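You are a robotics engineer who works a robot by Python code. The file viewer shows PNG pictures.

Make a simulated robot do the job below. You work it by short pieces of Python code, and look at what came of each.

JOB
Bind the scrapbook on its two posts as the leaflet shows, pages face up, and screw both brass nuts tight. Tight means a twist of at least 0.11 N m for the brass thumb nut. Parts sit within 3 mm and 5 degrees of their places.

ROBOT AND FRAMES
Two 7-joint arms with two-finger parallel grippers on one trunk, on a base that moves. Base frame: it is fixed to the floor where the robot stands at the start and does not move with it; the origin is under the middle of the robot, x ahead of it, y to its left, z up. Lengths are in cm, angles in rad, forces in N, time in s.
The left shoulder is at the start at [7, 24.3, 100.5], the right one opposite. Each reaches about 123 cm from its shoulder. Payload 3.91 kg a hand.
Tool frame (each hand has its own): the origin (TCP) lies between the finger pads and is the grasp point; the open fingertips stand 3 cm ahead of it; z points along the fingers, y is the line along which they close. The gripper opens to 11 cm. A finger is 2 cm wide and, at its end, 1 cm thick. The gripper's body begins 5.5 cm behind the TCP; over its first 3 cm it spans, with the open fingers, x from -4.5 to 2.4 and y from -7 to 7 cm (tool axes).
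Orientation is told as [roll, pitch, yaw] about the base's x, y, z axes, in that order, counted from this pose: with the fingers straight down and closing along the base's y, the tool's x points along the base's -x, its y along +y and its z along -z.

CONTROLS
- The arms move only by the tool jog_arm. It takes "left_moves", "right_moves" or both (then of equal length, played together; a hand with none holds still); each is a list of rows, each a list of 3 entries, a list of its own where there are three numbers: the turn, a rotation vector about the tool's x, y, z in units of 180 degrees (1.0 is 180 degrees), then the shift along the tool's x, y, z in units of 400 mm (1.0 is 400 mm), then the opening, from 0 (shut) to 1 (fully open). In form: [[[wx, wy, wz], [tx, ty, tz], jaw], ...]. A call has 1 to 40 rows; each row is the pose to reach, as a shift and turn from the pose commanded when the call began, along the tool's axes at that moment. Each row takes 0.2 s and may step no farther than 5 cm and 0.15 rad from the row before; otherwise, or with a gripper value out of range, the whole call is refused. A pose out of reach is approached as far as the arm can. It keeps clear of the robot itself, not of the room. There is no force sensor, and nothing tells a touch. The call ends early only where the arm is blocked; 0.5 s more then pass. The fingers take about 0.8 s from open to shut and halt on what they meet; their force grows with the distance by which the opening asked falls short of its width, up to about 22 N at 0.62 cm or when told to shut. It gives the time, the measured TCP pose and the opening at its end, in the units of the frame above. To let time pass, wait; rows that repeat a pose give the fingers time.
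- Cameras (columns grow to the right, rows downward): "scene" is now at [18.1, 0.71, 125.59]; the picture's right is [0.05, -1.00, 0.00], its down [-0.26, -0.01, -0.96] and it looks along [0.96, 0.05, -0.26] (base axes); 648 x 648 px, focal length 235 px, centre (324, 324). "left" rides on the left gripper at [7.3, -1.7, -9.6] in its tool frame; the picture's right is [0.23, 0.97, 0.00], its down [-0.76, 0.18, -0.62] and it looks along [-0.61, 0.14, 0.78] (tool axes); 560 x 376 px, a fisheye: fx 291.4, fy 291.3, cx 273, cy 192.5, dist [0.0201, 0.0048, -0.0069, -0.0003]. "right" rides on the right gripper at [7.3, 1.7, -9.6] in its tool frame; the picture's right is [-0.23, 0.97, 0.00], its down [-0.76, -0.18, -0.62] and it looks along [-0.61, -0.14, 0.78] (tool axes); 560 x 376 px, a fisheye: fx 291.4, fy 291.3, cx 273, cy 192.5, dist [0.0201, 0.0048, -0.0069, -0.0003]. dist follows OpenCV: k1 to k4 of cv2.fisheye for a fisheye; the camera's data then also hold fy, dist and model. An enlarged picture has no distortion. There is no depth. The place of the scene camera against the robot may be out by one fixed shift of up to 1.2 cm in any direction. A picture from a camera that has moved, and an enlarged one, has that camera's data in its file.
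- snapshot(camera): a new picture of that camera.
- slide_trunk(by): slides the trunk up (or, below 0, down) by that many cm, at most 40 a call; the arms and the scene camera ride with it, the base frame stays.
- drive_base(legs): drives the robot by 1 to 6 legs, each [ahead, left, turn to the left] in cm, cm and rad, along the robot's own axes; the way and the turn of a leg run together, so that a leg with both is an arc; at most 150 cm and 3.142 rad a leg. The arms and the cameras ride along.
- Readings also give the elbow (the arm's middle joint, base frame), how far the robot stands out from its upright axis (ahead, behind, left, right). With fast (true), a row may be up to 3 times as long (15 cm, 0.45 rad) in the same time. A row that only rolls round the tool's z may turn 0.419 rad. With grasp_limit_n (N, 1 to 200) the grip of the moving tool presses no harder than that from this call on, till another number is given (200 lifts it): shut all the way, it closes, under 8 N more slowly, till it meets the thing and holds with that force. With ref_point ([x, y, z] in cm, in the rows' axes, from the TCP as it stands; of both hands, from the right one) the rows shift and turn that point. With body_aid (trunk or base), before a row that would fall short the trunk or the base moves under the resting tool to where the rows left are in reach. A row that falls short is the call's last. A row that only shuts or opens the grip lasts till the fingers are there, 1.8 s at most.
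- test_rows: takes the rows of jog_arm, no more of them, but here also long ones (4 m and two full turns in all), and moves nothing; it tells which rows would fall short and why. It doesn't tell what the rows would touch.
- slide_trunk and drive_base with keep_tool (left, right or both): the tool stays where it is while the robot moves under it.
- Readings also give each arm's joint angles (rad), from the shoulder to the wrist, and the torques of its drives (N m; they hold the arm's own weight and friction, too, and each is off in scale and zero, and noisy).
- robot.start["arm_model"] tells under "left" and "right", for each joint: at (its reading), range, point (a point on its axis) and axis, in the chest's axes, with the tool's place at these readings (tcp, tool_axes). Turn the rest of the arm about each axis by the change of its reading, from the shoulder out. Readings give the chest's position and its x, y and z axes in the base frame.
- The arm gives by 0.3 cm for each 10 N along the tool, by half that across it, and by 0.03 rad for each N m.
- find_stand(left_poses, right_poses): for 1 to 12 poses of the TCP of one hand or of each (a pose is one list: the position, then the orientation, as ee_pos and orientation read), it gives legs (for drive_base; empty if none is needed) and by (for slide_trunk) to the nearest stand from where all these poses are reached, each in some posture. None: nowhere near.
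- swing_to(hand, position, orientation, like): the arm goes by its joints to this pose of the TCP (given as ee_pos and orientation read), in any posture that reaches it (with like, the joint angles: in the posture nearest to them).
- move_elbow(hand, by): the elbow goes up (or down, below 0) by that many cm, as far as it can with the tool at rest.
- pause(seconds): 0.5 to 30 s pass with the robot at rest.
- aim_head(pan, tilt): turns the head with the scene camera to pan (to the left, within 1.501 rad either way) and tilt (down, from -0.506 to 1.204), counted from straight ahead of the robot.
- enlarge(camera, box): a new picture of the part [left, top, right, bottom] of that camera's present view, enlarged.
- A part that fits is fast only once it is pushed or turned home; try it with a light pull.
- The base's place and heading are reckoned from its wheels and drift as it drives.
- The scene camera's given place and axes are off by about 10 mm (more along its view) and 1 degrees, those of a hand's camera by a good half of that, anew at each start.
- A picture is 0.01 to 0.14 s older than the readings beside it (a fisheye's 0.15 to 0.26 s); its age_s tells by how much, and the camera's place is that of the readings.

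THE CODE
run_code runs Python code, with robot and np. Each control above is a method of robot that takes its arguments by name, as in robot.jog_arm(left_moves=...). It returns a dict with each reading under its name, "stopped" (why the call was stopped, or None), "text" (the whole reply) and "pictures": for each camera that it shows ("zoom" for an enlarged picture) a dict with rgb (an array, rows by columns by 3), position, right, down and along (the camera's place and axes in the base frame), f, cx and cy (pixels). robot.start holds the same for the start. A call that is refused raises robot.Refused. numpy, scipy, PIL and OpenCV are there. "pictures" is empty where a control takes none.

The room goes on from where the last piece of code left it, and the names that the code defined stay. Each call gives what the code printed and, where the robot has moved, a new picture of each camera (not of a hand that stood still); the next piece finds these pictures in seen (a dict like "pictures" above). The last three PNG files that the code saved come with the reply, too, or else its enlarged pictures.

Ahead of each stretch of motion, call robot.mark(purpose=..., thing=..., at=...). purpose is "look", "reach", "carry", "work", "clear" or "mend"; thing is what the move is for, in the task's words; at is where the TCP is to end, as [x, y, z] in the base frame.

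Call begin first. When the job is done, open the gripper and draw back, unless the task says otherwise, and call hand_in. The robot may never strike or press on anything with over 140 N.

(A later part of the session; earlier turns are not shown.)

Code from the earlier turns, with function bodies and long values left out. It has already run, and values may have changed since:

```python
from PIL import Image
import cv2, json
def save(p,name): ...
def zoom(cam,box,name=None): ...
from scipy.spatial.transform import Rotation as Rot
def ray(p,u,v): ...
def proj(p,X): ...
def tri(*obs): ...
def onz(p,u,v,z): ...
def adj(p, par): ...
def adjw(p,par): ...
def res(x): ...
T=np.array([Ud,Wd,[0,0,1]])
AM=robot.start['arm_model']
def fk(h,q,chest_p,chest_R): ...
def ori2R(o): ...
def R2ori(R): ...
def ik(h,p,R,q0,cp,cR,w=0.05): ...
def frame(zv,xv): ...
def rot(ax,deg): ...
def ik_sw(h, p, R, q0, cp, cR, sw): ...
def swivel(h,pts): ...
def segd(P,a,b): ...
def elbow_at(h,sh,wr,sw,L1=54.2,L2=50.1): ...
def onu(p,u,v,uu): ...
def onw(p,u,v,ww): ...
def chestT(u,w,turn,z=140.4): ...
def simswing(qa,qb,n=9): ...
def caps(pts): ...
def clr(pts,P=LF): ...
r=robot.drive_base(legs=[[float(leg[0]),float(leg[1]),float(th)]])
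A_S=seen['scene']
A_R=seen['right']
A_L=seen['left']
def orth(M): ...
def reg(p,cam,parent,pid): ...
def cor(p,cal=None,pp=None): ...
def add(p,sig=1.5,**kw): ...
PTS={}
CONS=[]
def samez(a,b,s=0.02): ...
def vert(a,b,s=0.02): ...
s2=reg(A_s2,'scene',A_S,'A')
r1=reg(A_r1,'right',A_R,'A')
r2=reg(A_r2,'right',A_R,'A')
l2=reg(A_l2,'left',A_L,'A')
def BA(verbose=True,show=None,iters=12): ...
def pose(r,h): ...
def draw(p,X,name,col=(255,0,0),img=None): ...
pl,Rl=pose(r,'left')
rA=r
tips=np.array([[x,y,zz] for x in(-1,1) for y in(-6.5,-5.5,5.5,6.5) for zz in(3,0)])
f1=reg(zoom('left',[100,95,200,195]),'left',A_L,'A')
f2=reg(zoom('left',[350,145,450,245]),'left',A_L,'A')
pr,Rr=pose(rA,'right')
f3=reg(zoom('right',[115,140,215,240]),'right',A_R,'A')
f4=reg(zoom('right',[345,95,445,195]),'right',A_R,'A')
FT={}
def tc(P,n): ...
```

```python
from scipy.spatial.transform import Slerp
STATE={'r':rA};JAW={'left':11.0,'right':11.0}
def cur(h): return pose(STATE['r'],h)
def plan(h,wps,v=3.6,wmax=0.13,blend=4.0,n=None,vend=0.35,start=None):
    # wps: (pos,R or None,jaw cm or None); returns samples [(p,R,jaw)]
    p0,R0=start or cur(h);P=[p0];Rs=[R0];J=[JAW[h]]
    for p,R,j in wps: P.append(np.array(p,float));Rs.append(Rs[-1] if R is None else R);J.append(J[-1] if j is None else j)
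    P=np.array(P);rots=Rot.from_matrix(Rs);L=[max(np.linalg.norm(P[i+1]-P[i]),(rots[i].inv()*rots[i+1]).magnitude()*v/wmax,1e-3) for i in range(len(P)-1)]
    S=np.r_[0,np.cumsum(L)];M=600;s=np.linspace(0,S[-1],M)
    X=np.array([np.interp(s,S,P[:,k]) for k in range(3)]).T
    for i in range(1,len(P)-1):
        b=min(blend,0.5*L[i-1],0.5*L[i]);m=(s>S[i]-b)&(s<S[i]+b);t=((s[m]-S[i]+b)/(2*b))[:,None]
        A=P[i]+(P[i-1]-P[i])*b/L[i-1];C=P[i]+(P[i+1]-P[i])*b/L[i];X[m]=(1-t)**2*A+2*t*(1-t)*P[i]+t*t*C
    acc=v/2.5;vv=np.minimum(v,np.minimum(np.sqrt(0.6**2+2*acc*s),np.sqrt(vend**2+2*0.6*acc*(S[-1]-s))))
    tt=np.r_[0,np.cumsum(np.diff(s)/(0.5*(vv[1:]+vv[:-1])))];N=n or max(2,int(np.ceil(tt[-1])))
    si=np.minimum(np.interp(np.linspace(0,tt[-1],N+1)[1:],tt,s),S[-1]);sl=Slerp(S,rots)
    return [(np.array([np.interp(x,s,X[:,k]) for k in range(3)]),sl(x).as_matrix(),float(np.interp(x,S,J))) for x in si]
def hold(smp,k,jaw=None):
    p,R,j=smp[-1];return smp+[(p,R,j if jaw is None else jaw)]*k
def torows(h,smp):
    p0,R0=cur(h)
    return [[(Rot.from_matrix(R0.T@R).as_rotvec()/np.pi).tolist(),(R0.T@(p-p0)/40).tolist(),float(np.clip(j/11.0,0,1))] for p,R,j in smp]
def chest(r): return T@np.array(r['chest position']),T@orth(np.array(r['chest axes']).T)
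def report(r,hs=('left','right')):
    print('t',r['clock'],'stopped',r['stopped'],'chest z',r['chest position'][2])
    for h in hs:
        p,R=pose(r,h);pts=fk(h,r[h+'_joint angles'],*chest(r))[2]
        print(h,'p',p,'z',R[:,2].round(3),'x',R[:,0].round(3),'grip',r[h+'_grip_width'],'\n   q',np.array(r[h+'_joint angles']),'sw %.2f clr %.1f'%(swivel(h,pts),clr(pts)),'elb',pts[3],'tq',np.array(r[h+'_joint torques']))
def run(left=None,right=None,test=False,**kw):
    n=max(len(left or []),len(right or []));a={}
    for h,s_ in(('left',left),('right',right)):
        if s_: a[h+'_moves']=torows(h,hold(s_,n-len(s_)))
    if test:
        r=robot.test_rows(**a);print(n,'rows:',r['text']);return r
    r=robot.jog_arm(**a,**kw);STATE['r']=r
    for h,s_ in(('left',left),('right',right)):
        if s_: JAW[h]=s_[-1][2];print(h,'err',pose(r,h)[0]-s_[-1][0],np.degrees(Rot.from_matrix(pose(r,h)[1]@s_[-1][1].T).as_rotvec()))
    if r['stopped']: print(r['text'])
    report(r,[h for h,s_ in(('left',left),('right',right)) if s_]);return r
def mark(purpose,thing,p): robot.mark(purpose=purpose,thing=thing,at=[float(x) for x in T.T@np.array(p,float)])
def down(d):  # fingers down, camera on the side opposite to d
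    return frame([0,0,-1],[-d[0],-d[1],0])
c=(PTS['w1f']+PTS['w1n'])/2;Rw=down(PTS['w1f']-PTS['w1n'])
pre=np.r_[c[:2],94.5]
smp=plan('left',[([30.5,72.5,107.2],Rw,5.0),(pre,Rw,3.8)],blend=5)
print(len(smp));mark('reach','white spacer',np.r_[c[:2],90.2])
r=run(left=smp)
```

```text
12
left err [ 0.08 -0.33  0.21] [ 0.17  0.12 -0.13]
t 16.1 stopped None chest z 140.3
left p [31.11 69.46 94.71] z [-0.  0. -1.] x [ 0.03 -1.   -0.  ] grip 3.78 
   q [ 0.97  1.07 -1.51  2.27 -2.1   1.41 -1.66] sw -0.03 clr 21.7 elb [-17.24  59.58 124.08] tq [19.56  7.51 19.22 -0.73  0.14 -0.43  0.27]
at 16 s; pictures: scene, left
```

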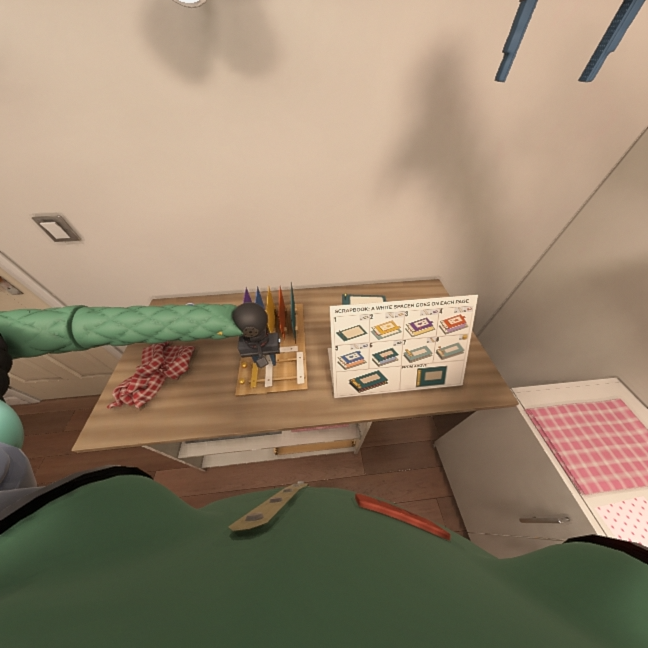

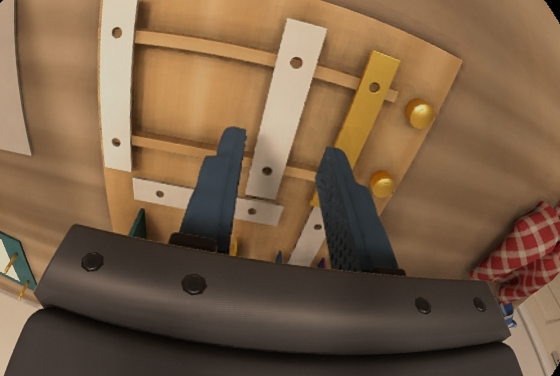

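```python
NP=[0]
def snap(cam):
    r=robot.snapshot(camera=cam);return r
rr=snap('left');print(rr['text']);B_L=rr['pictures']['left'];print(B_L['position'],seen['left']['position'])
def zreg(cam,box,parent,pid,name=None): return reg(zoom(cam,box,name),cam,parent,pid)
b1=zreg('left',[200,10,400,210],B_L,'B','z1.png');b2=zreg('left',[330,40,490,200],B_L,'B','z2.png');b3=zreg('left',[60,10,340,290],B_L,'B','z3.png')
```

```text
taken
[ 69.86   9.34 104.18] [ 69.86   9.34 104.18]
at 16 s; pictures: z1.png, z2.png, z3.png
```

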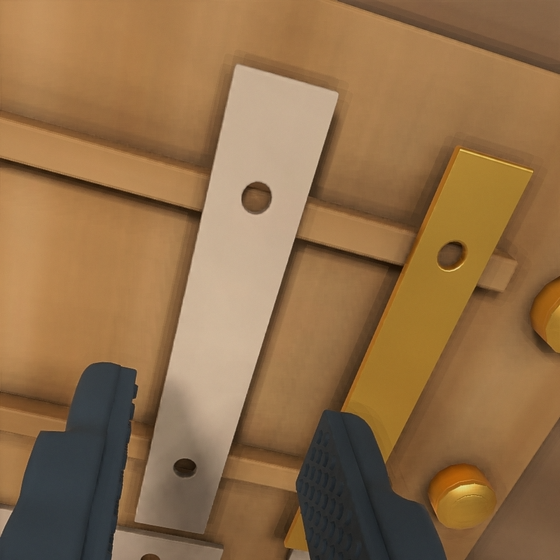

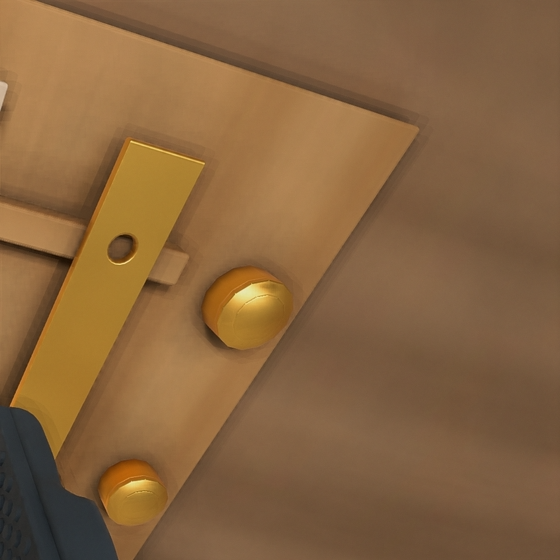

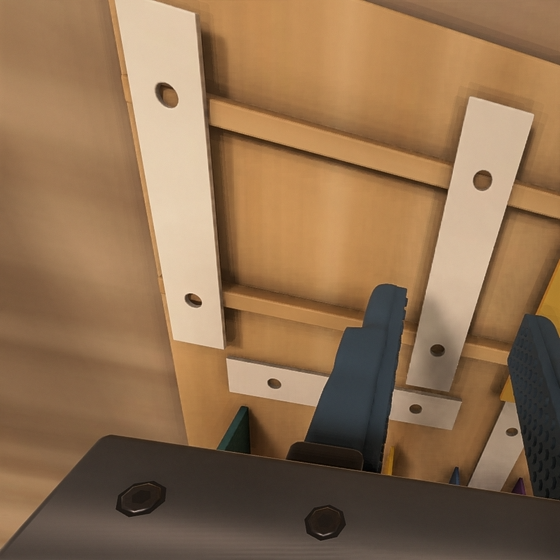

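```python
add(b1,w1n=(256.5,198),w1f=(184.5,467.5),brn=(452.5,255.5))
add(b2,trNL=(419,127))
add(b3,w2n=(166,95),w2f=(193,300),w3r=(274,383.5),w3l=(415.5,409),w4n=(511.5,432))
BA(show=['po','w','br','pY','cvNL','tr'])
L=cor(b1);zs=PTS['w1n'][2]
C=[onz(L,u,v,zs) for u,v in[(236,65),(339,92),(205,534),(135,523)]];print(np.array(C),np.linalg.norm(C[0]-C[1]),np.linalg.norm(C[1]-C[2]))
print('hole',np.linalg.norm(onz(L,241,198,zs)-onz(L,272,198,zs)))
b4=zreg('left',[0,225,93,318],B_L,'B','z1.png')
```

```text
chi2 57.5 dof 91 it 6
scene [-0.8 -1.1 -0.6] [0.   1.14 0.21] sd [0.24 0.22 0.15] [0.33 0.37 0.23]
left [ 0.44 -0.12 -0.01] [-0.53  0.13  0.44] sd [0.21 0.23 0.12] [0.08 0.07 0.14]
right [ 0.03  0.14 -0.17] [-0.14  0.11 -0.47] sd [0.12 0.12 0.1 ] [0.05 0.06 0.15]
brf [26.47 73.29 87.9 ] [0.12 0.1  0.19]
brn [26.55 65.9  87.9 ] [0.09 0.09 0.18]
cvNL [58.92 92.21 86.22] [0.09 0.14 0.21]
pYf [31.36 99.   99.7 ] [0.06 0.13 0.16]
pYn [31.63 82.1  99.7 ] [0.08 0.13 0.17]
poFb [ 61.93 102.48  86.24] [0.09 0.15 0.21]
poFt [ 61.93 102.47  89.69] [0.09 0.15 0.2 ]
poNb [60.89 95.16 86.23] [0.09 0.14 0.21]
poNt [60.89 95.15 89.69] [0.09 0.14 0.2 ]
trFR [ 43.35 101.07  86.74] [0.12 0.19 0.2 ]
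trNL [20.96 62.05 86.74] [0.12 0.09 0.2 ]
trNR [43.78 62.19 86.74] [0.12 0.14 0.2 ]
w1f [31.11 73.27 87.89] [0.07 0.1  0.18]
w1n [31.34 65.89 87.9 ] [0.07 0.09 0.18]
w2f [41.65 73.47 87.89] [0.08 0.11 0.18]
w2n [41.74 66.08 87.9 ] [0.09 0.1  0.18]
w3l [31.18 77.8  87.04] [0.07 0.12 0.17]
w3r [38.57 77.94 87.05] [0.07 0.12 0.17]
w4f [25.46 85.53 87.04] [0.08 0.11 0.17]
w4n [25.57 78.14 87.04] [0.1  0.1  0.17]
[[32.5  63.67 87.9 ]
 [30.34 63.57 87.9 ]
 [29.89 75.51 87.9 ]
 [32.08 75.64 87.9 ]] 2.154785228660516 11.956630123714966
hole 0.6861439666312846
at 16 s; pictures: z1.png
```

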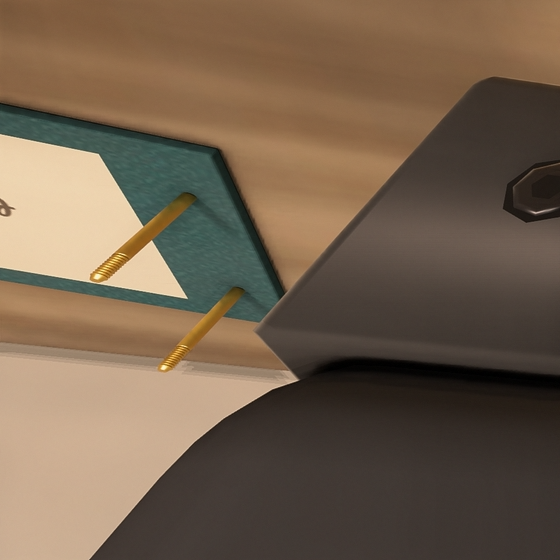

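```python
add(b4,poNt=(95,279),poFt=(163,369),poNb=(189,199),poFb=(238,291),cvNL=(217,150),lbNL=(99,153),lbFL=(187,298))
BA(show=['po','w1','pY'])
c=(PTS['w1f']+PTS['w1n'])/2;Rw=down(PTS['w1f']-PTS['w1n']);g=np.r_[c[:2],c[2]-0.55+3]
mark('reach','white spacer',g)
smp=hold(plan('left',[(g,Rw,3.4)],v=2.0),1,jaw=0.0)
r=run(left=smp)
```

```text
chi2 77.9 dof 105 it 7
scene [-0.84 -1.15 -0.61] [0.06 1.12 0.22] sd [0.24 0.22 0.15] [0.33 0.37 0.23]
left [ 0.58 -0.07  0.09] [-0.55  0.15  0.44] sd [0.17 0.22 0.11] [0.07 0.07 0.14]
right [ 0.07  0.16 -0.19] [-0.15  0.12 -0.48] sd [0.11 0.12 0.1 ] [0.05 0.06 0.15]
pYf [31.34 98.95 99.73] [0.06 0.13 0.16]
pYn [31.63 82.03 99.73] [0.08 0.13 0.16]
poFb [ 61.88 102.44  86.22] [0.09 0.14 0.2 ]
poFt [ 61.89 102.43  89.66] [0.09 0.14 0.19]
poNb [60.86 95.14 86.22] [0.08 0.13 0.2 ]
poNt [60.86 95.12 89.67] [0.08 0.13 0.19]
w1f [31.12 73.23 87.89] [0.07 0.1  0.18]
w1n [31.34 65.85 87.89] [0.06 0.09 0.18]
  outlier cvNL ('right', 'A') [ 3.81 -1.88]
  outlier cvNL ('left', 'B') [-1.72  5.13]
left err [-0.02  0.07 -0.13] [-0.1  -0.46 -0.01]
t 17.9 stopped None chest z 140.5
left p [31.21 69.61 90.21] z [ 0.01 -0.   -1.  ] x [ 0.03 -1.    0.  ] grip 2.12 
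   q [ 0.93  1.04 -1.54  2.21 -2.15  1.34 -1.68] sw -0.01 clr 21.3 elb [-16.48  59.41 122.57] tq [20.08  6.21 18.55 -1.79  0.14 -0.36  0.24]
at 18 s; pictures: scene, left
```

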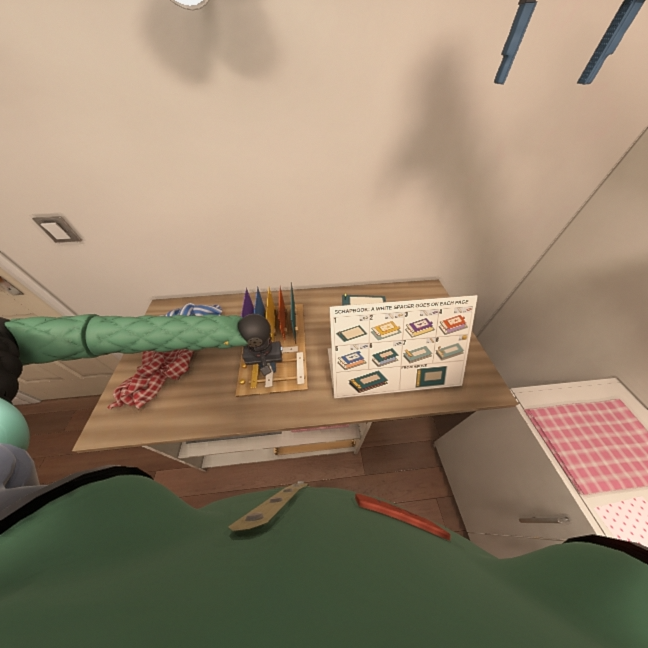

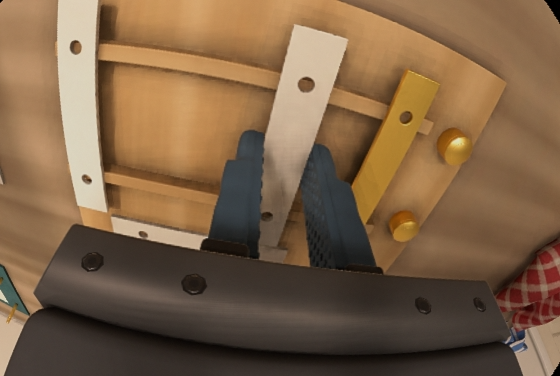

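```python
def onplane(p,u,v,P0,n):
    o,d=ray(p,u,v);return o+d*((P0-o)@n)/(d@n)
def pframe(c):
    X=PTS['p'+c+'n']-PTS['p'+c+'f'];X[2]=0;X/=np.linalg.norm(X);Y=np.array([0,0,1.]);return np.array([X,Y,np.cross(X,Y)]).T
F=pframe('O');P_=PTS['pOn']+0.1*F[:,2]
print('orange slab near top',onplane(cor(l2),40,26,P_,F[:,2]),'holes',onplane(cor(l2),155,443,P_,F[:,2]),onplane(cor(l2),190,366,P_,F[:,2]),PTS['pOn'],PTS['pOf'])
F=pframe('Y');P_=PTS['pYn']+0.1*F[:,2]
print('yellow slab',onplane(cor(l2),198,26,P_,F[:,2]),onplane(cor(l2),239,366,P_,F[:,2]),'hole',onplane(cor(r2),289,286,P_-0.2*F[:,2],F[:,2]),PTS['pYn'],PTS['pYf'])
for c_,uv in[('P',(402,235)),('B',(345,261)),('O',(235,310)),('G',(186,334)),('G',(139,324))]:
    print(c_,onplane(cor(r2),*uv,PTS['p'+c_+'f']+[0.1,0,0],np.array([1.,0.01,0])),PTS['p'+c_+'f'])
def track(h,q,smp,cp,cR):
    out=[]
    for p,R,j in smp:
        for it in range(4):
            p0,R0,_=fk(h,q,cp,cR);e=np.r_[p-p0,30*Rot.from_matrix(R@R0.T).as_rotvec()];J=np.zeros((6,7))
            for k in range(7):
                dq=np.zeros(7);dq[k]=1e-5;p1,R1,_=fk(h,q+dq,cp,cR);J[:,k]=np.r_[p1-p0,30*Rot.from_matrix(R1@R0.T).as_rotvec()]/1e-5
            q=q+J.T@np.linalg.solve(J@J.T+0.01*np.eye(6),e)
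        out.append(q)
    return out
cpt,cRt2=chest(r)
q=np.array(rA['left_joint angles']);print('min-norm',track('left',q,plan('left',[([30.5,72.5,107.2],Rw,5.0),(pre,Rw,3.8),(g,Rw,3)],start=pose(rA,'left')),cpt,cRt2)[-1],'real',r['left_joint angles'])
for h in('left','right'): print(h,'model offset',fk(h,r[h+'_joint angles'],cpt,cRt2)[0]-pose(r,h)[0])
LF=np.array([[51.8+a*42.2,58.9+b*14.6,86.2+b*26.2] for a in np.linspace(0,1,29) for b in np.linspace(0,1,21)]);print(PTS['lfTL'])
```

```text
orange slab near top [35.73 83.97 97.39] holes [35.5  97.89 96.89] [35.5  97.61 90.21] [35.86 82.12 99.73] [35.58 98.98 99.73]
yellow slab [31.5  83.88 97.18] [31.33 93.76 97.78] hole [31.46 97.85 96.87] [31.63 82.03 99.73] [31.34 98.95 99.73]
P [23.12 97.67 97.01] [23.   98.86 99.73]
B [27.29 97.75 97.01] [27.18 98.93 99.73]
O [35.69 97.92 96.77] [35.58 98.98 99.73]
G [40.1  97.9  97.39] [ 39.98  99.15 100.52]
G [40.1  97.91 89.77] [ 39.98  99.15 100.52]
min-norm [ 0.94  1.03 -1.56  2.19 -2.15  1.34 -1.68] real [0.932, 1.044, -1.545, 2.211, -2.155, 1.344, -1.676]
left model offset [-0.13 -0.52  0.53]
right model offset [-0.15 -1.03  0.69]
[ 51.91  73.33 112.53]
at 18 s; pictures: none, as the robot has not moved
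```

```python
ALPHA=10
def graspR(c,al=ALPHA):
    F=pframe(c);a=np.radians(al);return frame(-F[:,0]*np.cos(a)-F[:,1]*np.sin(a),[0,0,1])
def coverF():
    Y=PTS['poFt']+PTS['poFb']-PTS['poNt']-PTS['poNb'];Y[2]=0;Y/=np.linalg.norm(Y);return np.array([np.cross(Y,[0,0,1]),Y,[0,0,1]]).T
def boxd(P,lo,hi):
    d=np.maximum(np.maximum(np.array(lo)-P,P-np.array(hi)),0);return np.linalg.norm(d,axis=1)
HANDP=np.array([[x,y,z_] for x in(-4.5,-1,2.4) for y in(-7,-3.5,0,3.5,7) for z_ in(-5.5,-8.5,-11)])
def spheres(h,q,cp,cR,load=None):
    p,R,pts=fk(h,q,cp,cR);(a,b),(c,d)=caps(pts);S=[];t=np.linspace(0,1,16)[:,None]
    S.append(np.c_[a+(b-a)*t,4.3+1.2*t]);S.append(np.c_[c+(d-c)*t,np.full(16,6.0)])
    S.append(np.c_[p+HANDP@R.T,np.zeros(len(HANDP))])
    loc=np.array([[0,0,2,1.5],[0,0,-2,2.5],[7.3,1.7*(1 if h=='right' else -1),-10.5,2.7],[0,0,-14,4.5],[0,0,-19,5.2]]);S.append(np.c_[p+loc[:,:3]@R.T,loc[:,3]])
    Ld=None if load is None else np.c_[p+load@R.T,np.zeros(len(load))]
    return np.vstack(S),Ld,p,R,pts
from scipy.spatial import cKDTree
LFT=cKDTree(LF)
def clear(S):
    P=S[:,:3];r_=S[:,3]
    return np.array([(LFT.query(P)[0]-r_).min(),(111.4-P[:,1]-r_).min(),(boxd(P,[126,-60,138],[160,63,160])-r_).min(),(boxd(P,[22.5,80,86],[40.4,99.2,100.6])-r_).min(),(boxd(P,[-22,51,82],[108,112,85.9])-r_).min()])
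def simq(h,qs_,load=None,label='',full=False):
    cp_,cR_=chest(STATE['r']);m=np.full(5,99.);ml=np.full(5,99.);umin=999
    for q in qs_:
        S,Ld,p,R,pts=spheres(h,q,cp_,cR_,load);c_=clear(S);m=np.minimum(m,c_);umin=min(umin,(S[:,0]-S[:,3]).min())
        if Ld is not None: ml=np.minimum(ml,clear(Ld));umin=min(umin,Ld[:,0].min())
        if full: print('    ',p,c_,clear(Ld) if Ld is not None else '')
    rg=np.array(AM[h]['range']);Qa=np.array(qs_)
    print(label,'arm[leaf,wall,shelf,rack,table]',m,'load',ml if load is not None else '','umin %.0f'%umin,'sw %.2f'%swivel(h,pts),'lim %.2f'%min((Qa-rg[:,0]).min(),(rg[:,1]-Qa).min()),'q',qs_[-1])
def lin(a,b,n=25): return [a+(b-a)*t for t in np.linspace(0,1,n)]
def pageinfo(c):
    F=pframe(c);big=c=='G'
    O=PTS['p'+c+'f']+F[:,0]*(1.25 if big else 1.1);O[2]=PTS['p'+c+'f'][2]-(6.9 if big else 6.5)
    Xf=17.8 if big else 15.75
    return O,F,Xf
def placepose(Oh,Fh,theta,h,off=(0,0)):
    # Oh,Fh: page hole-midpoint frame in tool axes. returns tool pose with hole midpoint at height h above post tips
    Fc=coverF();Ft=Fc@rot([0,1,0],-theta);Ot=(PTS['poFt']+PTS['poNt'])/2+np.array([0,0,h])+Fc[:,0]*off[0]+Fc[:,1]*off[1]
    R=Ft@Fh.T;return Ot-R@Oh,R
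def cycle(c,zg=2.3,swp=-1.2,swo=0.3,upz=120,upd=(0,0),over=(74,92,114),Rover=None,full=False):
    cp_,cR_=chest(STATE['r']);O,F,Xf=pageinfo(c);Rg=graspR(c);pg=O+F[:,0]*(Xf-0.5)+F[:,1]*zg;pre=pg-7*Rg[:,2]
    Oh=Rg.T@(O-pg);Fh=Rg.T@F;load=np.array([Oh+Fh@[x,y,0] for x in np.linspace(-1.2,Xf,7) for y in np.linspace(-6.8,6.8,5)])
    qp,e=ik_sw('right',pre,Rg,np.array([0.4,0,-1.3,1.9,-1,-1.3,-2.1]),cp_,cR_,swp)
    up=np.r_[pg[0]+upd[0],pg[1]+upd[1],upz]
    t1=track('right',qp,plan('right',[(pg,Rg,1)],start=(pre,Rg)),cp_,cR_);t2=track('right',t1[-1],plan('right',[(pg+[0,0,17],Rg,1),(up,Rg,1)],start=(pg,Rg)),cp_,cR_)
    pf,Rf=placepose(Oh,Fh,14,1.0);pf2,Rf2=placepose(Oh,Fh,17,-1.3);Ro=Rf if Rover is None else Rover
    qo,e2=ik_sw('right',np.array(over,float),Ro,np.array([1.4,.6,-1.8,1.3,-0.3,1.1,-0.2]),cp_,cR_,swo)
    t3=track('right',qo,plan('right',[(pf+[0,0,6],Rf,1),(pf,Rf,1),(pf2,Rf2,1)],start=(np.array(over,float),Ro)),cp_,cR_)
    print(c,'pg',pg,'pf',pf,'ik',round(e,2),round(e2,2))
    simq('right',t1,None,'approach');simq('right',t2,load,'lift');simq('right',lin(t2[-1],qo),load,'swing',full);simq('right',t3,load,'descend');simq('right',lin(qo,qp),None,'back',full)
    return qp,qo
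qp,qo=cycle('Y',full=True)
simq('right',lin(np.array(r['right_joint angles']),qp),None,'first',True)
```

```text
Y pg [31.62 82.6  95.53] pf [76.35 99.   94.35] ik 0.0 0.0
approach arm[leaf,wall,shelf,rack,table] [ 4.42 25.33 49.24 -2.5   1.39] load  umin 25 sw -1.15 lim 0.44 q [ 0.36  0.04 -1.16  1.71 -0.87 -1.07 -1.95]
lift arm[leaf,wall,shelf,rack,table] [ 4.69 25.33 49.44 -2.5   1.59] load [21.93 12.35 97.22  0.    1.72] umin 25 sw -1.14 lim 0.33 q [ 0.52 -0.07 -1.05  1.98 -0.62 -1.35 -2.33]
     [ 31.62  82.6  120.  ] [ 7.19 25.33 50.04 16.3   1.64] [21.98 12.35 97.22 10.3  25.  ]
     [ 30.08  83.46 119.92] [ 6.28 24.46 49.75 15.33  2.04] [24.06 11.04 98.65 10.21 24.91]
     [ 28.7   84.19 119.59] [ 5.53 23.75 49.31 14.39  2.98] [25.88 10.19 99.92  9.91 24.61]
     [ 27.56  84.83 119.03] [ 4.89 23.15 48.7  13.42  4.24] [ 27.17   9.73 100.99   9.4   24.1 ]
     [ 26.68  85.39 118.26] [ 3.89 22.65 47.89 12.27  5.63] [ 28.06   9.62 101.84   8.68  23.38]
     [ 26.1   85.91 117.3 ] [ 2.68 22.2  46.86 10.93  7.14] [ 28.5    9.79 102.46   7.78  22.48]
     [ 25.86  86.41 116.19] [ 1.31 21.79 45.6   9.52  8.77] [ 28.51  10.2  102.82   6.72  21.42]
     [ 25.97  86.9  114.97] [ 0.1  21.4  44.09  8.12 10.51] [ 28.25  10.8  102.92   5.55  20.25]
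     [ 26.45  87.41 113.69] [-1.6  21.   42.26  6.73 12.35] [ 27.8   11.5  102.76   4.33  19.03]
     [ 27.3   87.93 112.39] [-2.95 20.59 40.17  5.37 14.29] [ 27.19  11.41 102.32   3.12  17.82]
     [ 28.54  88.47 111.13] [-3.79 20.16 37.73  4.04 16.3 ] [ 26.46  11.27 101.6    1.97  16.67]
     [ 30.14  89.04 109.95] [-4.05 19.51 35.02  2.72 17.42] [ 25.64  11.07 100.61   0.95  15.65]
     [ 32.1   89.62 108.88] [-4.05 18.39 32.25  1.53 16.23] [24.8  10.82 99.36  0.1  14.8 ]
     [ 34.4   90.2  107.98] [-3.95 17.37 29.5   1.33 15.22] [23.95 10.55 97.83  0.   14.19]
     [ 37.01  90.78 107.27] [-4.07 16.46 26.79  2.92 14.43] [22.88 10.26 96.04  0.   13.86]
     [ 39.9   91.33 106.78] [-3.38 15.23 24.15  4.13 13.89] [21.59  9.99 93.99  0.   13.49]
     [ 43.06  91.84 106.54] [-2.13 13.72 21.57  4.13 13.64] [19.78  9.77 91.69  0.   13.17]
     [ 46.44  92.29 106.56] [-0.71 12.36 19.09  5.43 13.69] [17.65  9.61 89.15  0.   13.22]
     [ 50.02  92.65 106.84] [ 0.76 11.17 16.72  8.15 14.06] [15.86  9.55 86.38  0.   13.66]
     [ 53.77  92.91 107.4 ] [ 2.2  10.18 14.49 11.58 14.76] [14.66  9.62 83.38  0.   14.49]
     [ 57.65  93.05 108.23] [ 3.58  9.42 12.43 15.41 15.78] [13.57  9.85 79.84  1.02 15.71]
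     [ 61.64  93.05 109.32] [ 5.    8.91 10.57 19.49 17.11] [12.31 10.25 75.62  4.85 17.31]
     [ 65.71  92.88 110.66] [ 6.53  8.67  8.94 23.76 18.75] [11.07 10.85 70.97  9.37 19.27]
     [ 69.84  92.54 112.23] [ 8.15  8.72  7.16 28.17 20.65] [10.07 11.67 66.17 14.11 21.55]
     [ 74.  92. 114.] [10.21  9.05  5.67 32.7  22.52] [ 9.58 12.73 61.26 19.03 24.12]
swing arm[leaf,wall,shelf,rack,table] [-4.07  8.67  5.67  1.33  1.64] load [ 9.58  9.55 61.26  0.   13.17] umin 13 sw 0.30 lim 0.33 q [ 1.54  0.73 -1.95  1.45 -0.03  1.05 -0.28]
descend arm[leaf,wall,shelf,rack,table] [ 1.85  2.02  6.15 31.9   1.69] load [10.04  5.73 61.75 17.89  2.11] umin 57 sw 0.38 lim 0.61 q [ 1.28  0.48 -1.96  0.9  -0.04  1.25 -0.46]
     [ 74.  92. 114.] [10.21  9.05  5.67 32.7  22.52] 
     [ 70.66  92.14 110.99] [ 7.43  9.1   6.99 28.49 19.59] 
     [ 67.32  92.11 108.16] [ 4.87  9.39  8.67 24.46 16.56] 
     [ 64.01  91.91 105.54] [ 2.41  9.91 10.29 20.63 13.76] 
     [ 60.72  91.58 103.14] [ 0.17 10.66 12.2  17.02 11.2 ] 
     [ 57.49  91.11 100.99] [-1.84 11.61 14.35 13.7   8.91] 
     [54.32 90.55 99.09] [-3.73 12.76 16.68 10.54  6.9 ] 
     [51.23 89.89 97.46] [-4.21 14.09 19.16  7.46  5.2 ] 
     [48.24 89.17 96.1 ] [-4.28 15.56 21.76  4.5   3.79] 
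     [45.39 88.4  95.01] [-4.19 17.17 24.43  1.67  2.68] 
     [42.69 87.59 94.18] [-4.23 18.89 27.17 -1.    1.86] 
     [40.17 86.77 93.61] [-3.9  20.69 29.95 -1.5   1.33] 
     [37.86 85.94 93.27] [-4.02 22.07 32.75 -2.5   1.05] 
     [35.78 85.11 93.14] [-3.87 23.31 35.32 -2.5   1.01] 
     [33.95 84.3  93.2 ] [-3.99 24.4  37.62 -2.5   1.18] 
     [32.4  83.51 93.41] [-3.69 25.08 39.66 -2.5   1.53] 
     [31.13 82.73 93.76] [-3.91 25.74 41.47 -2.5   2.01] 
     [30.17 81.97 94.19] [-3.57 26.39 43.05 -2.5   2.61] 
     [29.52 81.21 94.67] [-1.27 27.05 44.41 -2.07  3.27] 
     [29.18 80.44 95.16] [ 0.23 27.72 45.59 -1.5   2.4 ] 
     [29.15 79.65 95.64] [ 2.13 28.44 46.59 -1.5   2.  ] 
     [29.41 78.8  96.06] [ 3.93 29.21 47.44 -1.5   2.05] 
     [29.94 77.88 96.4 ] [ 5.66 30.08 48.17 -1.32  2.45] 
     [30.73 76.86 96.63] [ 7.52 31.08 48.74 -0.32  3.11] 
     [31.74 75.71 96.74] [ 9.24 32.22 49.21  0.82  3.98] 
back arm[leaf,wall,shelf,rack,table] [-4.28  9.05  5.67 -2.5   1.01] load  umin 24 sw -1.20 lim 0.48 q [ 0.29  0.08 -1.2   1.84 -0.91 -1.14 -1.99]
     [ 83.76  75.86 157.93] [42.09 29.72  3.08 68.91 58.36] 
     [ 79.84  78.61 154.02] [38.47 27.22  3.96 63.19 57.36] 
     [ 75.8   80.91 150.24] [35.16 25.09  4.91 57.62 55.85] 
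     [ 71.68  82.78 146.63] [32.18 23.31  5.95 52.22 53.86] 
     [ 67.56  84.25 143.25] [29.51 21.85  6.96 47.07 51.51] 
     [ 63.47  85.37 140.12] [27.16 20.67  7.99 42.27 48.84] 
     [ 59.49  86.2  137.25] [25.11 19.74  9.11 37.89 45.93] 
     [ 55.67  86.77 134.65] [22.47 19.02 10.64 34.02 42.86] 
     [ 52.05  87.15 132.31] [18.56 18.49 12.72 30.7  39.72] 
     [ 48.69  87.37 130.2 ] [14.77 18.14 15.26 27.95 36.52] 
     [ 45.61  87.5  128.28] [11.27 17.94 18.13 25.53 33.28] 
     [ 42.85  87.55 126.5 ] [ 7.97 17.9  21.24 21.42 29.7 ] 
     [ 40.42  87.55 124.81] [ 4.87 18.03 24.54 17.76 26.12] 
     [ 38.33  87.51 123.14] [ 1.97 18.33 27.94 14.61 22.58] 
     [ 36.59  87.42 121.45] [-0.66 18.83 31.42 12.05 19.12] 
     [ 35.17  87.26 119.67] [-2.92 19.58 34.82  9.51 15.76] 
     [ 34.05  87.01 117.75] [-3.71 20.58 37.81  6.81 12.52] 
     [ 33.22  86.62 115.67] [-4.2  21.9  40.33  4.84  9.45] 
     [ 32.63  86.04 113.4 ] [-3.16 22.44 42.48  3.61  6.56] 
     [ 32.24  85.22 110.94] [-1.7  23.09 44.24  2.34  4.27] 
     [ 32.01  84.1  108.29] [ 0.27 24.06 45.7   1.55  3.19] 
     [ 31.89  82.63 105.49] [ 2.09 25.41 46.89  0.74  2.8 ] 
     [ 31.83  80.76 102.58] [ 4.36 27.19 47.86 -0.27  2.83] 
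     [31.8  78.46 99.64] [ 6.69 29.45 48.62 -1.5   3.23] 
     [31.74 75.71 96.74] [ 9.24 32.22 49.21  0.82  3.98] 
first arm[leaf,wall,shelf,rack,table] [-4.2  17.9   3.08 -1.5   2.8 ] load  umin 25 sw -1.20 lim -0.00 q [ 0.29  0.08 -1.2   1.84 -0.91 -1.14 -1.99]
at 18 s; pictures: none, as the robot has not moved
```

```python
ZR=zreg('right',[140,60,280,200],A_R,'A','z1.png')
ZS=reg(A_S,'scene',A_S,'A');ZL=reg(A_L,'left',A_L,'A')
print('floor corner',onz(cor(reg(A_R,'right',A_R,'A')),192,121,0))
cp_,cR_=chest(STATE['r'])
for c in 'PYG':
  O,F,Xf=pageinfo(c)
  for al in(5,15,25):
    Rg=graspR(c,al);pg=O+F[:,0]*(Xf-0.5)+F[:,1]*1.0
    for sw in(0.5,0.7,0.9):
        q,e=ik_sw('right',pg,Rg,np.array([1.6,0,-2.3,1.8,-2.7,1.7,2.3]),cp_,cR_,sw);S=spheres('right',q,cp_,cR_)[0]
        print(c,al,sw,q,'e %.2f'%e,clear(S)[[0,2]])
```

```text
floor corner [158.84 115.7    0.  ]
P 5 0.5 [ 1.52 -0.4  -2.41  1.58 -2.86  1.63  2.42] e 4.19 [ 7.99 50.15]
P 5 0.7 [ 1.54 -0.4  -2.42  1.59 -2.86  1.62  2.44] e 3.94 [ 8.06 50.15]
P 5 0.9 [ 1.55 -0.4  -2.43  1.6  -2.86  1.61  2.45] e 4.54 [ 8.15 50.15]
P 15 0.5 [ 1.52 -0.38 -2.38  1.58 -2.86  1.54  2.38] e 1.26 [ 7.49 50.15]
P 15 0.7 [ 1.54 -0.4  -2.42  1.59 -2.86  1.52  2.43] e 0.39 [ 8.16 50.15]
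P 15 0.9 [ 1.56 -0.4  -2.43  1.6  -2.85  1.51  2.45] e 2.25 [ 8.36 50.15]
P 25 0.5 [ 1.5  -0.31 -2.29  1.61 -2.81  1.43  2.27] e 0.00 [ 6.19 50.15]
P 25 0.7 [ 1.6  -0.4  -2.4   1.61 -2.7   1.37  2.41] e 0.04 [10.22 50.15]
P 25 0.9 [ 1.62 -0.4  -2.41  1.62 -2.7   1.35  2.43] e 1.90 [10.33 50.15]
Y 5 0.5 [ 1.59 -0.4  -2.55  1.66 -2.86  1.67  2.59] e 3.95 [ 6.36 50.15]
Y 5 0.7 [ 1.6  -0.4  -2.56  1.67 -2.86  1.66  2.6 ] e 2.49 [ 6.36 50.15]
Y 5 0.9 [ 1.62 -0.4  -2.57  1.68 -2.86  1.65  2.62] e 1.99 [ 6.39 50.15]
Y 15 0.5 [ 1.58 -0.3  -2.45  1.71 -2.86  1.54  2.47] e 2.49 [ 4.92 50.15]
Y 15 0.7 [ 1.61 -0.33 -2.49  1.71 -2.86  1.53  2.53] e 0.88 [ 5.4  50.15]
Y 15 0.9 [ 1.66 -0.4  -2.56  1.71 -2.81  1.5   2.62] e 0.04 [ 7.15 50.15]
Y 25 0.5 [ 1.54 -0.19 -2.33  1.73 -2.86  1.43  2.31] e 0.51 [ 2.76 49.12]
Y 25 0.7 [ 1.62 -0.27 -2.42  1.74 -2.8   1.39  2.44] e 0.00 [ 5.12 50.15]
Y 25 0.9 [ 1.71 -0.38 -2.52  1.74 -2.71  1.33  2.59] e 0.00 [ 8.19 50.15]
G 5 0.5 [ 1.63 -0.31 -2.57  1.81 -2.86  1.73  2.64] e 5.23 [ 4.13 50.15]
G 5 0.7 [ 1.64 -0.31 -2.57  1.81 -2.86  1.73  2.64] e 4.17 [ 4.29 50.15]
G 5 0.9 [ 1.65 -0.31 -2.57  1.82 -2.86  1.72  2.64] e 3.89 [ 4.41 50.15]
G 15 0.5 [ 1.64 -0.24 -2.52  1.85 -2.86  1.59  2.57] e 3.76 [ 3.51 50.15]
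G 15 0.7 [ 1.67 -0.28 -2.56  1.85 -2.86  1.57  2.63] e 2.20 [ 3.83 50.15]
G 15 0.9 [ 1.68 -0.28 -2.57  1.85 -2.86  1.56  2.63] e 1.36 [ 3.97 50.15]
G 25 0.5 [ 1.61 -0.11 -2.4   1.88 -2.86  1.45  2.4 ] e 1.90 [ 2.53 45.13]
G 25 0.7 [ 1.65 -0.16 -2.46  1.88 -2.86  1.43  2.49] e 0.51 [ 2.85 47.66]
G 25 0.9 [ 1.72 -0.25 -2.56  1.88 -2.81  1.39  2.62] e 0.00 [ 4.05 50.15]
at 18 s; pictures: z1.png
```

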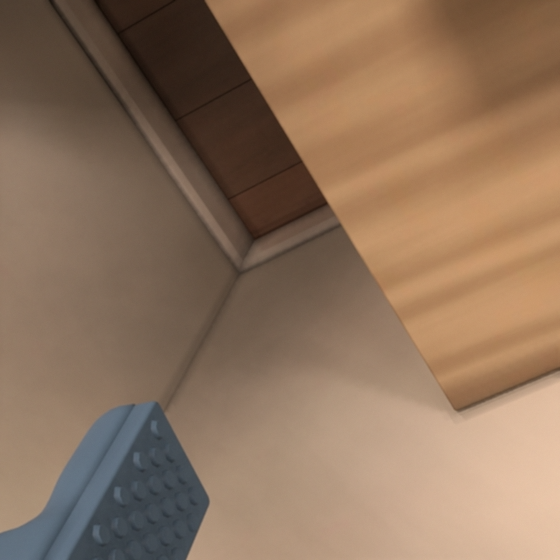

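```python
print('skirting foot',onz(cor(ZR),255,238,0),'table corner',onz(cor(ZR),457,410,85.9))
cp_,cR_=chest(STATE['r']);qR0=np.array(STATE['r']['right_joint angles'])
def rgrip(al,Y,Xf=15.75):
    a=np.radians(al);Rt=frame([-np.cos(a),-np.sin(a),0],[0,1,0]);pt=np.array([Xf-0.5,Y,0.15])  # tool in page frame
    return Rt.T@(-pt),Rt.T
for al,Y in[(0,0),(0,-2),(-10,-2),(-20,-2),(-10,0)]:
    Oh,Fh=rgrip(al,Y);pf,Rf=placepose(Oh,Fh,17,-1.3);o=f'al {al} Y {Y} pf {pf} '
    for sw in(-0.3,0,0.3,0.6,0.9):
        q,e=ik_sw('right',pf,Rf,np.array([1.2,.6,-1.6,1.1,-0.3,1.1,-0.2]),cp_,cR_,sw);c_=clear(spheres('right',q,cp_,cR_)[0]);o+='| %.1f: %.1f sh%.0f '%(sw,c_[0],c_[2])
    print(o,c_[[1,4]],q)
```

```text
skirting foot [152.93 111.88   0.  ] table corner [108.24 112.12  85.9 ]
al 0 Y 0 pf [75.77 96.76 92.97] | -0.3: 2.0 sh27 | 0.0: 2.8 sh20 | 0.3: 2.8 sh15 | 0.6: 2.7 sh15 | 0.9: 3.6 sh18  [6.18 1.98] [ 1.53  0.42 -2.54  1.13  0.65  1.08 -0.84]
al 0 Y -2 pf [75.5  94.78 92.97] | -0.3: 1.8 sh26 | 0.0: 2.9 sh19 | 0.3: 2.8 sh14 | 0.6: 2.4 sh13 | 0.9: 3.0 sh17  [8.16 1.98] [ 1.55  0.44 -2.55  1.2   0.66  1.05 -0.88]
al -10 Y -2 pf [75.5  94.78 92.97] | -0.3: 1.3 sh26 | 0.0: 2.2 sh18 | 0.3: 2.3 sh12 | 0.6: 1.5 sh11 | 0.9: 1.5 sh16  [10.22  1.72] [ 1.58  0.47 -2.57  1.3   0.86  0.91 -1.04]
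al -20 Y -2 pf [75.5  94.78 92.97] | -0.3: 0.3 sh26 | 0.0: 1.1 sh17 | 0.3: 1.1 sh11 | 0.6: 0.6 sh10 | 0.9: -0.0 sh14  [12.38  1.42] [ 1.59  0.5  -2.57  1.4   1.1   0.79 -1.25]
al -10 Y 0 pf [75.77 96.76 92.97] | -0.3: 1.7 sh26 | 0.0: 2.6 sh18 | 0.3: 2.6 sh13 | 0.6: 2.1 sh13 | 0.9: 2.5 sh17  [8.24 1.73] [ 1.56  0.45 -2.56  1.24  0.84  0.93 -1.  ]
at 18 s; pictures: none, as the robot has not moved
```

```python
Oh,Fh=rgrip(0,-1);pf,Rf=placepose(Oh,Fh,17,-1.3);Rho=frame([-1,0,0],[0,0,1]);pho=np.array([73,93,110.])
for du,dw,dz in[(0,0,-10),(0,0,-20),(6,3,-10),(8,4,0),(8,4,-12),(12,4,-12)]:
    c2=cp_+[du,dw,dz];o=f'{du} {dw} {dz} '
    for sw in(-0.4,-0.2,0,0.3):
        q,e=ik_sw('right',pf,Rf,np.array([1.2,.6,-1.6,1.1,-0.3,1.1,-0.2]),c2,cR_,sw);c_=clear(spheres('right',q,c2,cR_)[0])
        q2,e=ik_sw('right',pho+[8,0,0],Rho,q,c2,cR_,sw);c3=clear(spheres('right',q2,c2,cR_)[0])
        o+='| %.1f: lf %.1f/%.1f sh %.0f/%.0f '%(sw,c_[0],c3[0],c_[2],c3[2])
    q,e=ik_sw('left',np.array([61.4,98.8,89.8]),down([0.14,1,0]),np.array([1.1,0.1,-1.45,1.15,-2,1.5,-2]),c2,cR_,0.0)
    print(o,'L',clear(spheres('left',q,c2,cR_)[0])[[0,3]],q[[1,3,5]])
```

```text
0 0 -10 | -0.4: lf 3.4/6.9 sh 33/27 | -0.2: lf 4.1/7.4 sh 27/21 | 0.0: lf 4.5/7.8 sh 21/15 | 0.3: lf 4.2/8.5 sh 14/8  L [15.9   7.53] [0.38 1.37 1.38]
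0 0 -20 | -0.4: lf 5.0/7.9 sh 37/32 | -0.2: lf 5.6/8.2 sh 31/25 | 0.0: lf 5.8/8.2 sh 25/19 | 0.3: lf 5.2/8.3 sh 17/10  L [16.36  5.71] [0.4  1.44 1.47]
6 3 -10 | -0.4: lf 6.3/9.1 sh 30/25 | -0.2: lf 7.2/9.6 sh 24/19 | 0.0: lf 7.5/10.0 sh 19/12 | 0.3: lf 7.1/10.6 sh 10/3  L [16.56  7.41] [0.5  1.54 1.38]
8 4 0 | -0.4: lf 5.4/8.7 sh 24/19 | -0.2: lf 6.4/9.5 sh 19/13 | 0.0: lf 6.9/10.3 sh 14/7 | 0.3: lf 6.8/11.2 sh 7/-1  L [16.21  9.25] [0.51 1.48 1.29]
8 4 -12 | -0.4: lf 7.7/10.0 sh 30/25 | -0.2: lf 8.4/10.4 sh 25/19 | 0.0: lf 8.6/10.7 sh 19/13 | 0.3: lf 8.1/11.2 sh 10/2  L [16.8   7.01] [0.55 1.6  1.4 ]
12 4 -12 | -0.4: lf 9.1/10.9 sh 28/24 | -0.2: lf 9.6/11.3 sh 23/18 | 0.0: lf 9.8/11.6 sh 18/12 | 0.3: lf 9.2/12.0 sh 9/2  L [16.37  7.01] [0.62 1.64 1.4 ]
at 18 s; pictures: none, as the robot has not moved
```

```python
def simq(h,qs_,load=None,label='',dz=0):
    cp_,cR_=chest(STATE['r']);cp_=cp_+[0,0,dz];m=np.full(5,99.);ml=np.full(5,99.)
    for q in qs_:
        S,Ld,p,R,pts=spheres(h,q,cp_,cR_,load);m=np.minimum(m,clear(S))
        if Ld is not None: ml=np.minimum(ml,clear(Ld))
    rg=np.array(AM[h]['range']);Qa=np.array(qs_)
    print(label,h,len(qs_),'[leaf,wall,shelf,rack,table]',m,'load' if load is not None else '',ml if load is not None else '','sw %.2f'%swivel(h,pts),'lim %.2f'%min((Qa-rg[:,0]).min(),(rg[:,1]-Qa).min()),'q',qs_[-1])
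    return qs_[-1]
def sim(h,smp,q=None,load=None,label='',dz=0):
    cp_,cR_=chest(STATE['r']);q=np.array(STATE['r'][h+'_joint angles']) if q is None else q
    return simq(h,track(h,q,smp,cp_+[0,0,dz],cR_),load,label,dz)
RHO=frame([-1,0,0],[0,0,1]);WAIT=np.array([78,93,107.7])
sR=plan('right',[([84,88,142],None if 0 else Rot.from_rotvec(0.5*Rot.from_matrix(RHO@cur('right')[1].T).as_rotvec()).as_matrix()@cur('right')[1],6),(WAIT+[0,0,18],RHO,3.0)],blend=8)
q=sim('right',sR,label='to wait')
q=sim('right',plan('right',[([69.9,93,107.7],RHO,1)],start=(WAIT,RHO)),q,label='take',dz=-18)
Oh,Fh=rgrip(0,-1);load=np.array([Oh+Fh@[x,y,0] for x in np.linspace(-1.2,15.8,7) for y in np.linspace(-6.8,6.8,5)])
pf,Rf=placepose(Oh,Fh,14,1);pf2,Rf2=placepose(Oh,Fh,17,-1.3)
q=sim('right',plan('right',[(pf+[0,0,4],Rf,1),(pf,Rf,1),(pf2,Rf2,1)],start=(np.array([69.9,93,107.7]),RHO)),q,load,label='place',dz=-18)
q=sim('right',plan('right',[(pf2+[5,-0.7,0],Rf2,1),(pf2+[6,-1,6],Rf2,1),(WAIT,RHO,1)],start=(pf2,Rf2)),q,label='back',dz=-18)
O,F,Xf=pageinfo('Y');RL=frame([0,0,-1],F[:,0]);gL=O+F[:,0]*7.3+F[:,1]*(6.5-2+3)
sL=plan('left',[(cur('left')[0]+[0,0,0.01],None,3.4),([31.3,70,101],None,3.0),([31.4,80,106.5],RL,2.6),(gL+[0,0,4.5],RL,2.6)],blend=6)
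q=sim('left',sL,label='to page')
cpx,cRx=chest(STATE['r'])
for dz in np.linspace(0,-18,7): q=track('left',q,[(gL+[0,0,4.5],RL,1)],cpx+[0,0,dz],cRx)[-1]
RL2=frame([0,0,-1],[1,0,0]);loadL=np.array([RL.T@(O+F@[x,y,0]-gL) for x in np.linspace(-1.2,16.9,7) for y in np.linspace(-6.5,6.5,5)])
q=sim('left',plan('left',[(gL,RL,1),(gL+[0,0,16],RL,1),([62,93,116.2],RL2,1)],start=(gL+[0,0,4.5],RL)),q,loadL,'carry',-18)
R2=down([0,1,0])
q=sim('left',plan('left',[([62,93,119],RL2,1),([42,88,116],R2,1),([41.7,70,108],R2,1),([41.7,70,90.3],R2,1)],start=(np.array([62,93,116.2]),RL2)),q,None,'to spacer',-18)
q=sim('left',plan('left',[([41,70,107],R2,1),([41,92,107],R2,1),([52,98,104],R2,1),([53,98,98],R2,1)],start=(np.array([41.7,70,90.3]),R2)),q,None,'hover',-18)
print(gL)
```

```text
to wait right 18 [leaf,wall,shelf,rack,table] [12.13 10.69  3.18 42.06 34.6 ]   sw -0.20 lim 0.01 q [ 1.18  0.8  -1.25  1.45 -0.27  1.17 -1.57]
take right 5 [leaf,wall,shelf,rack,table] [ 1.94 11.4  25.75 26.9  15.79]   sw -0.21 lim 0.86 q [ 1.19  0.74 -1.27  1.52 -0.29  1.04 -1.55]
place right 17 [leaf,wall,shelf,rack,table] [ 2.02  7.17 17.06 27.    1.98] load [19.94  5.73 67.25 13.27  2.11] sw 0.20 lim 0.76 q [ 1.42  0.75 -1.8   1.41 -0.17  0.9  -0.21]
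back right 19 [leaf,wall,shelf,rack,table] [ 6.05  7.34 14.91 33.05  1.98]   sw -0.17 lim 0.76 q [ 1.21  0.81 -1.29  1.45 -0.24  1.17 -1.59]
to page left 12 [leaf,wall,shelf,rack,table] [13.43 15.65 91.15  1.13  2.08]   sw -0.09 lim 0.24 q [ 1.19  0.95 -1.39  1.89 -1.82  1.51 -1.99]
carry left 21 [leaf,wall,shelf,rack,table] [14.86 10.83 63.24 -1.5  12.55] load [10.65 12.23 66.18  0.    2.05] sw -0.19 lim 0.15 q [ 1.56  0.41 -1.32  1.58 -1.58  1.82 -0.2 ]
to spacer left 26 [leaf,wall,shelf,rack,table] [ 3.1  11.28 63.02  5.5   0.9 ]   sw -0.14 lim 0.15 q [ 1.18  0.87 -1.44  2.29 -1.87  1.61 -1.53]
hover left 19 [leaf,wall,shelf,rack,table] [ 3.22  8.2  78.21  2.93  2.18]   sw -0.19 lim 0.18 q [ 1.36  0.55 -1.37  1.59 -1.75  1.66 -1.92]
[ 31.49  90.55 100.73]
at 18 s; pictures: none, as the robot has not moved
```

```python
WAIT=np.array([83,96,108.1]);HO=np.array([67,96,116.6])
def leftgrip(c):
    O,F,Xf=pageinfo(c);big=c=='G';return O+F[:,0]*(8.3 if big else 7.3)+F[:,1]*((6.9 if big else 6.5)-1.6+3),frame([0,0,-1],F[:,0])
gL,RL=leftgrip('Y')
p0,R0=cur('left')
sL=[(p0,R0,3.2)]*2
JAW['left']=3.2
sL+=plan('left',[([31.3,70,102],None,3.0),([31.4,78,107.5],RL,2.4),(gL+[0,0,5.5],RL,2.4)],blend=6,n=16)
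Rm=Rot.from_rotvec(0.5*Rot.from_matrix(RHO@cur('right')[1].T).as_rotvec()).as_matrix()@cur('right')[1]
sR=plan('right',[([84,87,141],Rm,6),(WAIT+[0,0,18],RHO,3.0)],blend=8,n=18)
sim('left',sL);sim('right',sR);run(sL,sR,test=True)
mark('reach','yellow page',gL)
r=run(sL,sR)
```

```text
left 18 [leaf,wall,shelf,rack,table] [13.41 15.65 90.75  2.53  0.81]   sw -0.09 lim 0.22 q [ 1.2   0.96 -1.39  1.9  -1.81  1.52 -1.99]
 right 18 [leaf,wall,shelf,rack,table] [14.88  8.4   2.75 46.44 35.  ]   sw -0.20 lim 0.01 q [ 1.22  0.78 -1.26  1.3  -0.26  1.29 -1.58]
18 rows: every row is in reach
left err [0.01 0.15 0.07] [-0.07  0.51  0.09]
right err [-0.04 -0.23  0.23] [ 0.14 -0.3  -0.09]
t 22.8 stopped None chest z 140.43
left p [ 31.49  90.69 106.7 ] z [-0.01 -0.   -1.  ] x [ 0.02 -1.    0.  ] grip 2.43 
   q [ 1.21  0.97 -1.39  1.93 -1.81  1.53 -1.97] sw -0.09 clr 29.4 elb [-12.37  66.31 129.26] tq [28.67  2.68 24.75 -4.36 -0.08 -0.29  0.17]
right p [ 82.96  95.77 126.33] z [-1.    0.   -0.01] x [-0.01 -0.    1.  ] grip 2.97 
   q [ 1.33  0.82 -1.44  1.35 -0.13  1.25 -1.66] sw -0.07 clr 21.3 elb [114.23  46.65 131.55] tq [48.16  6.14 19.04  1.92  0.62  0.11 -0.32]
at 23 s; pictures: scene, right, left
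```

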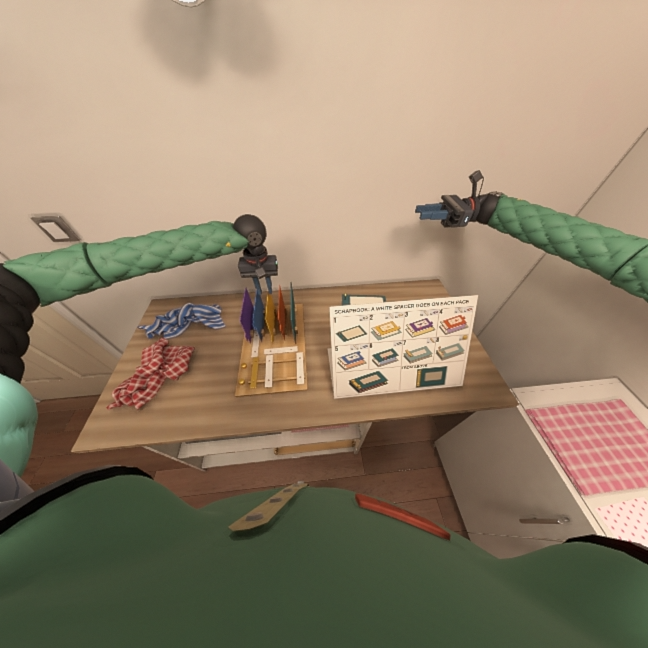

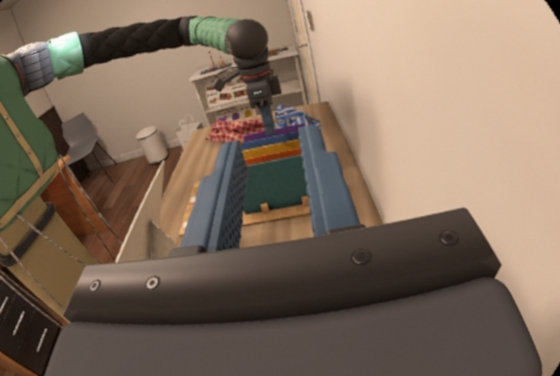

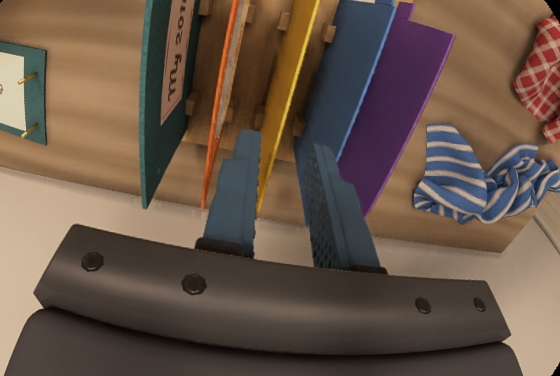

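```python
C_L=seen['left'];C_R=seen['right'];C_S=seen['scene'];rC=r
c1=zreg('left',[135,0,375,240],C_L,'C','z1.png');c2=zreg('scene',[405,155,513,263],C_S,'C','z2.png');c3=zreg('right',[215,95,345,225],C_R,'C','z3.png')
c4=zreg('left',[0,45,100,145],C_L,'C')
pr,Rr=pose(r,'right');S=cor(c2)
```

```text
at 23 s; pictures: z1.png, z2.png, z3.png
```

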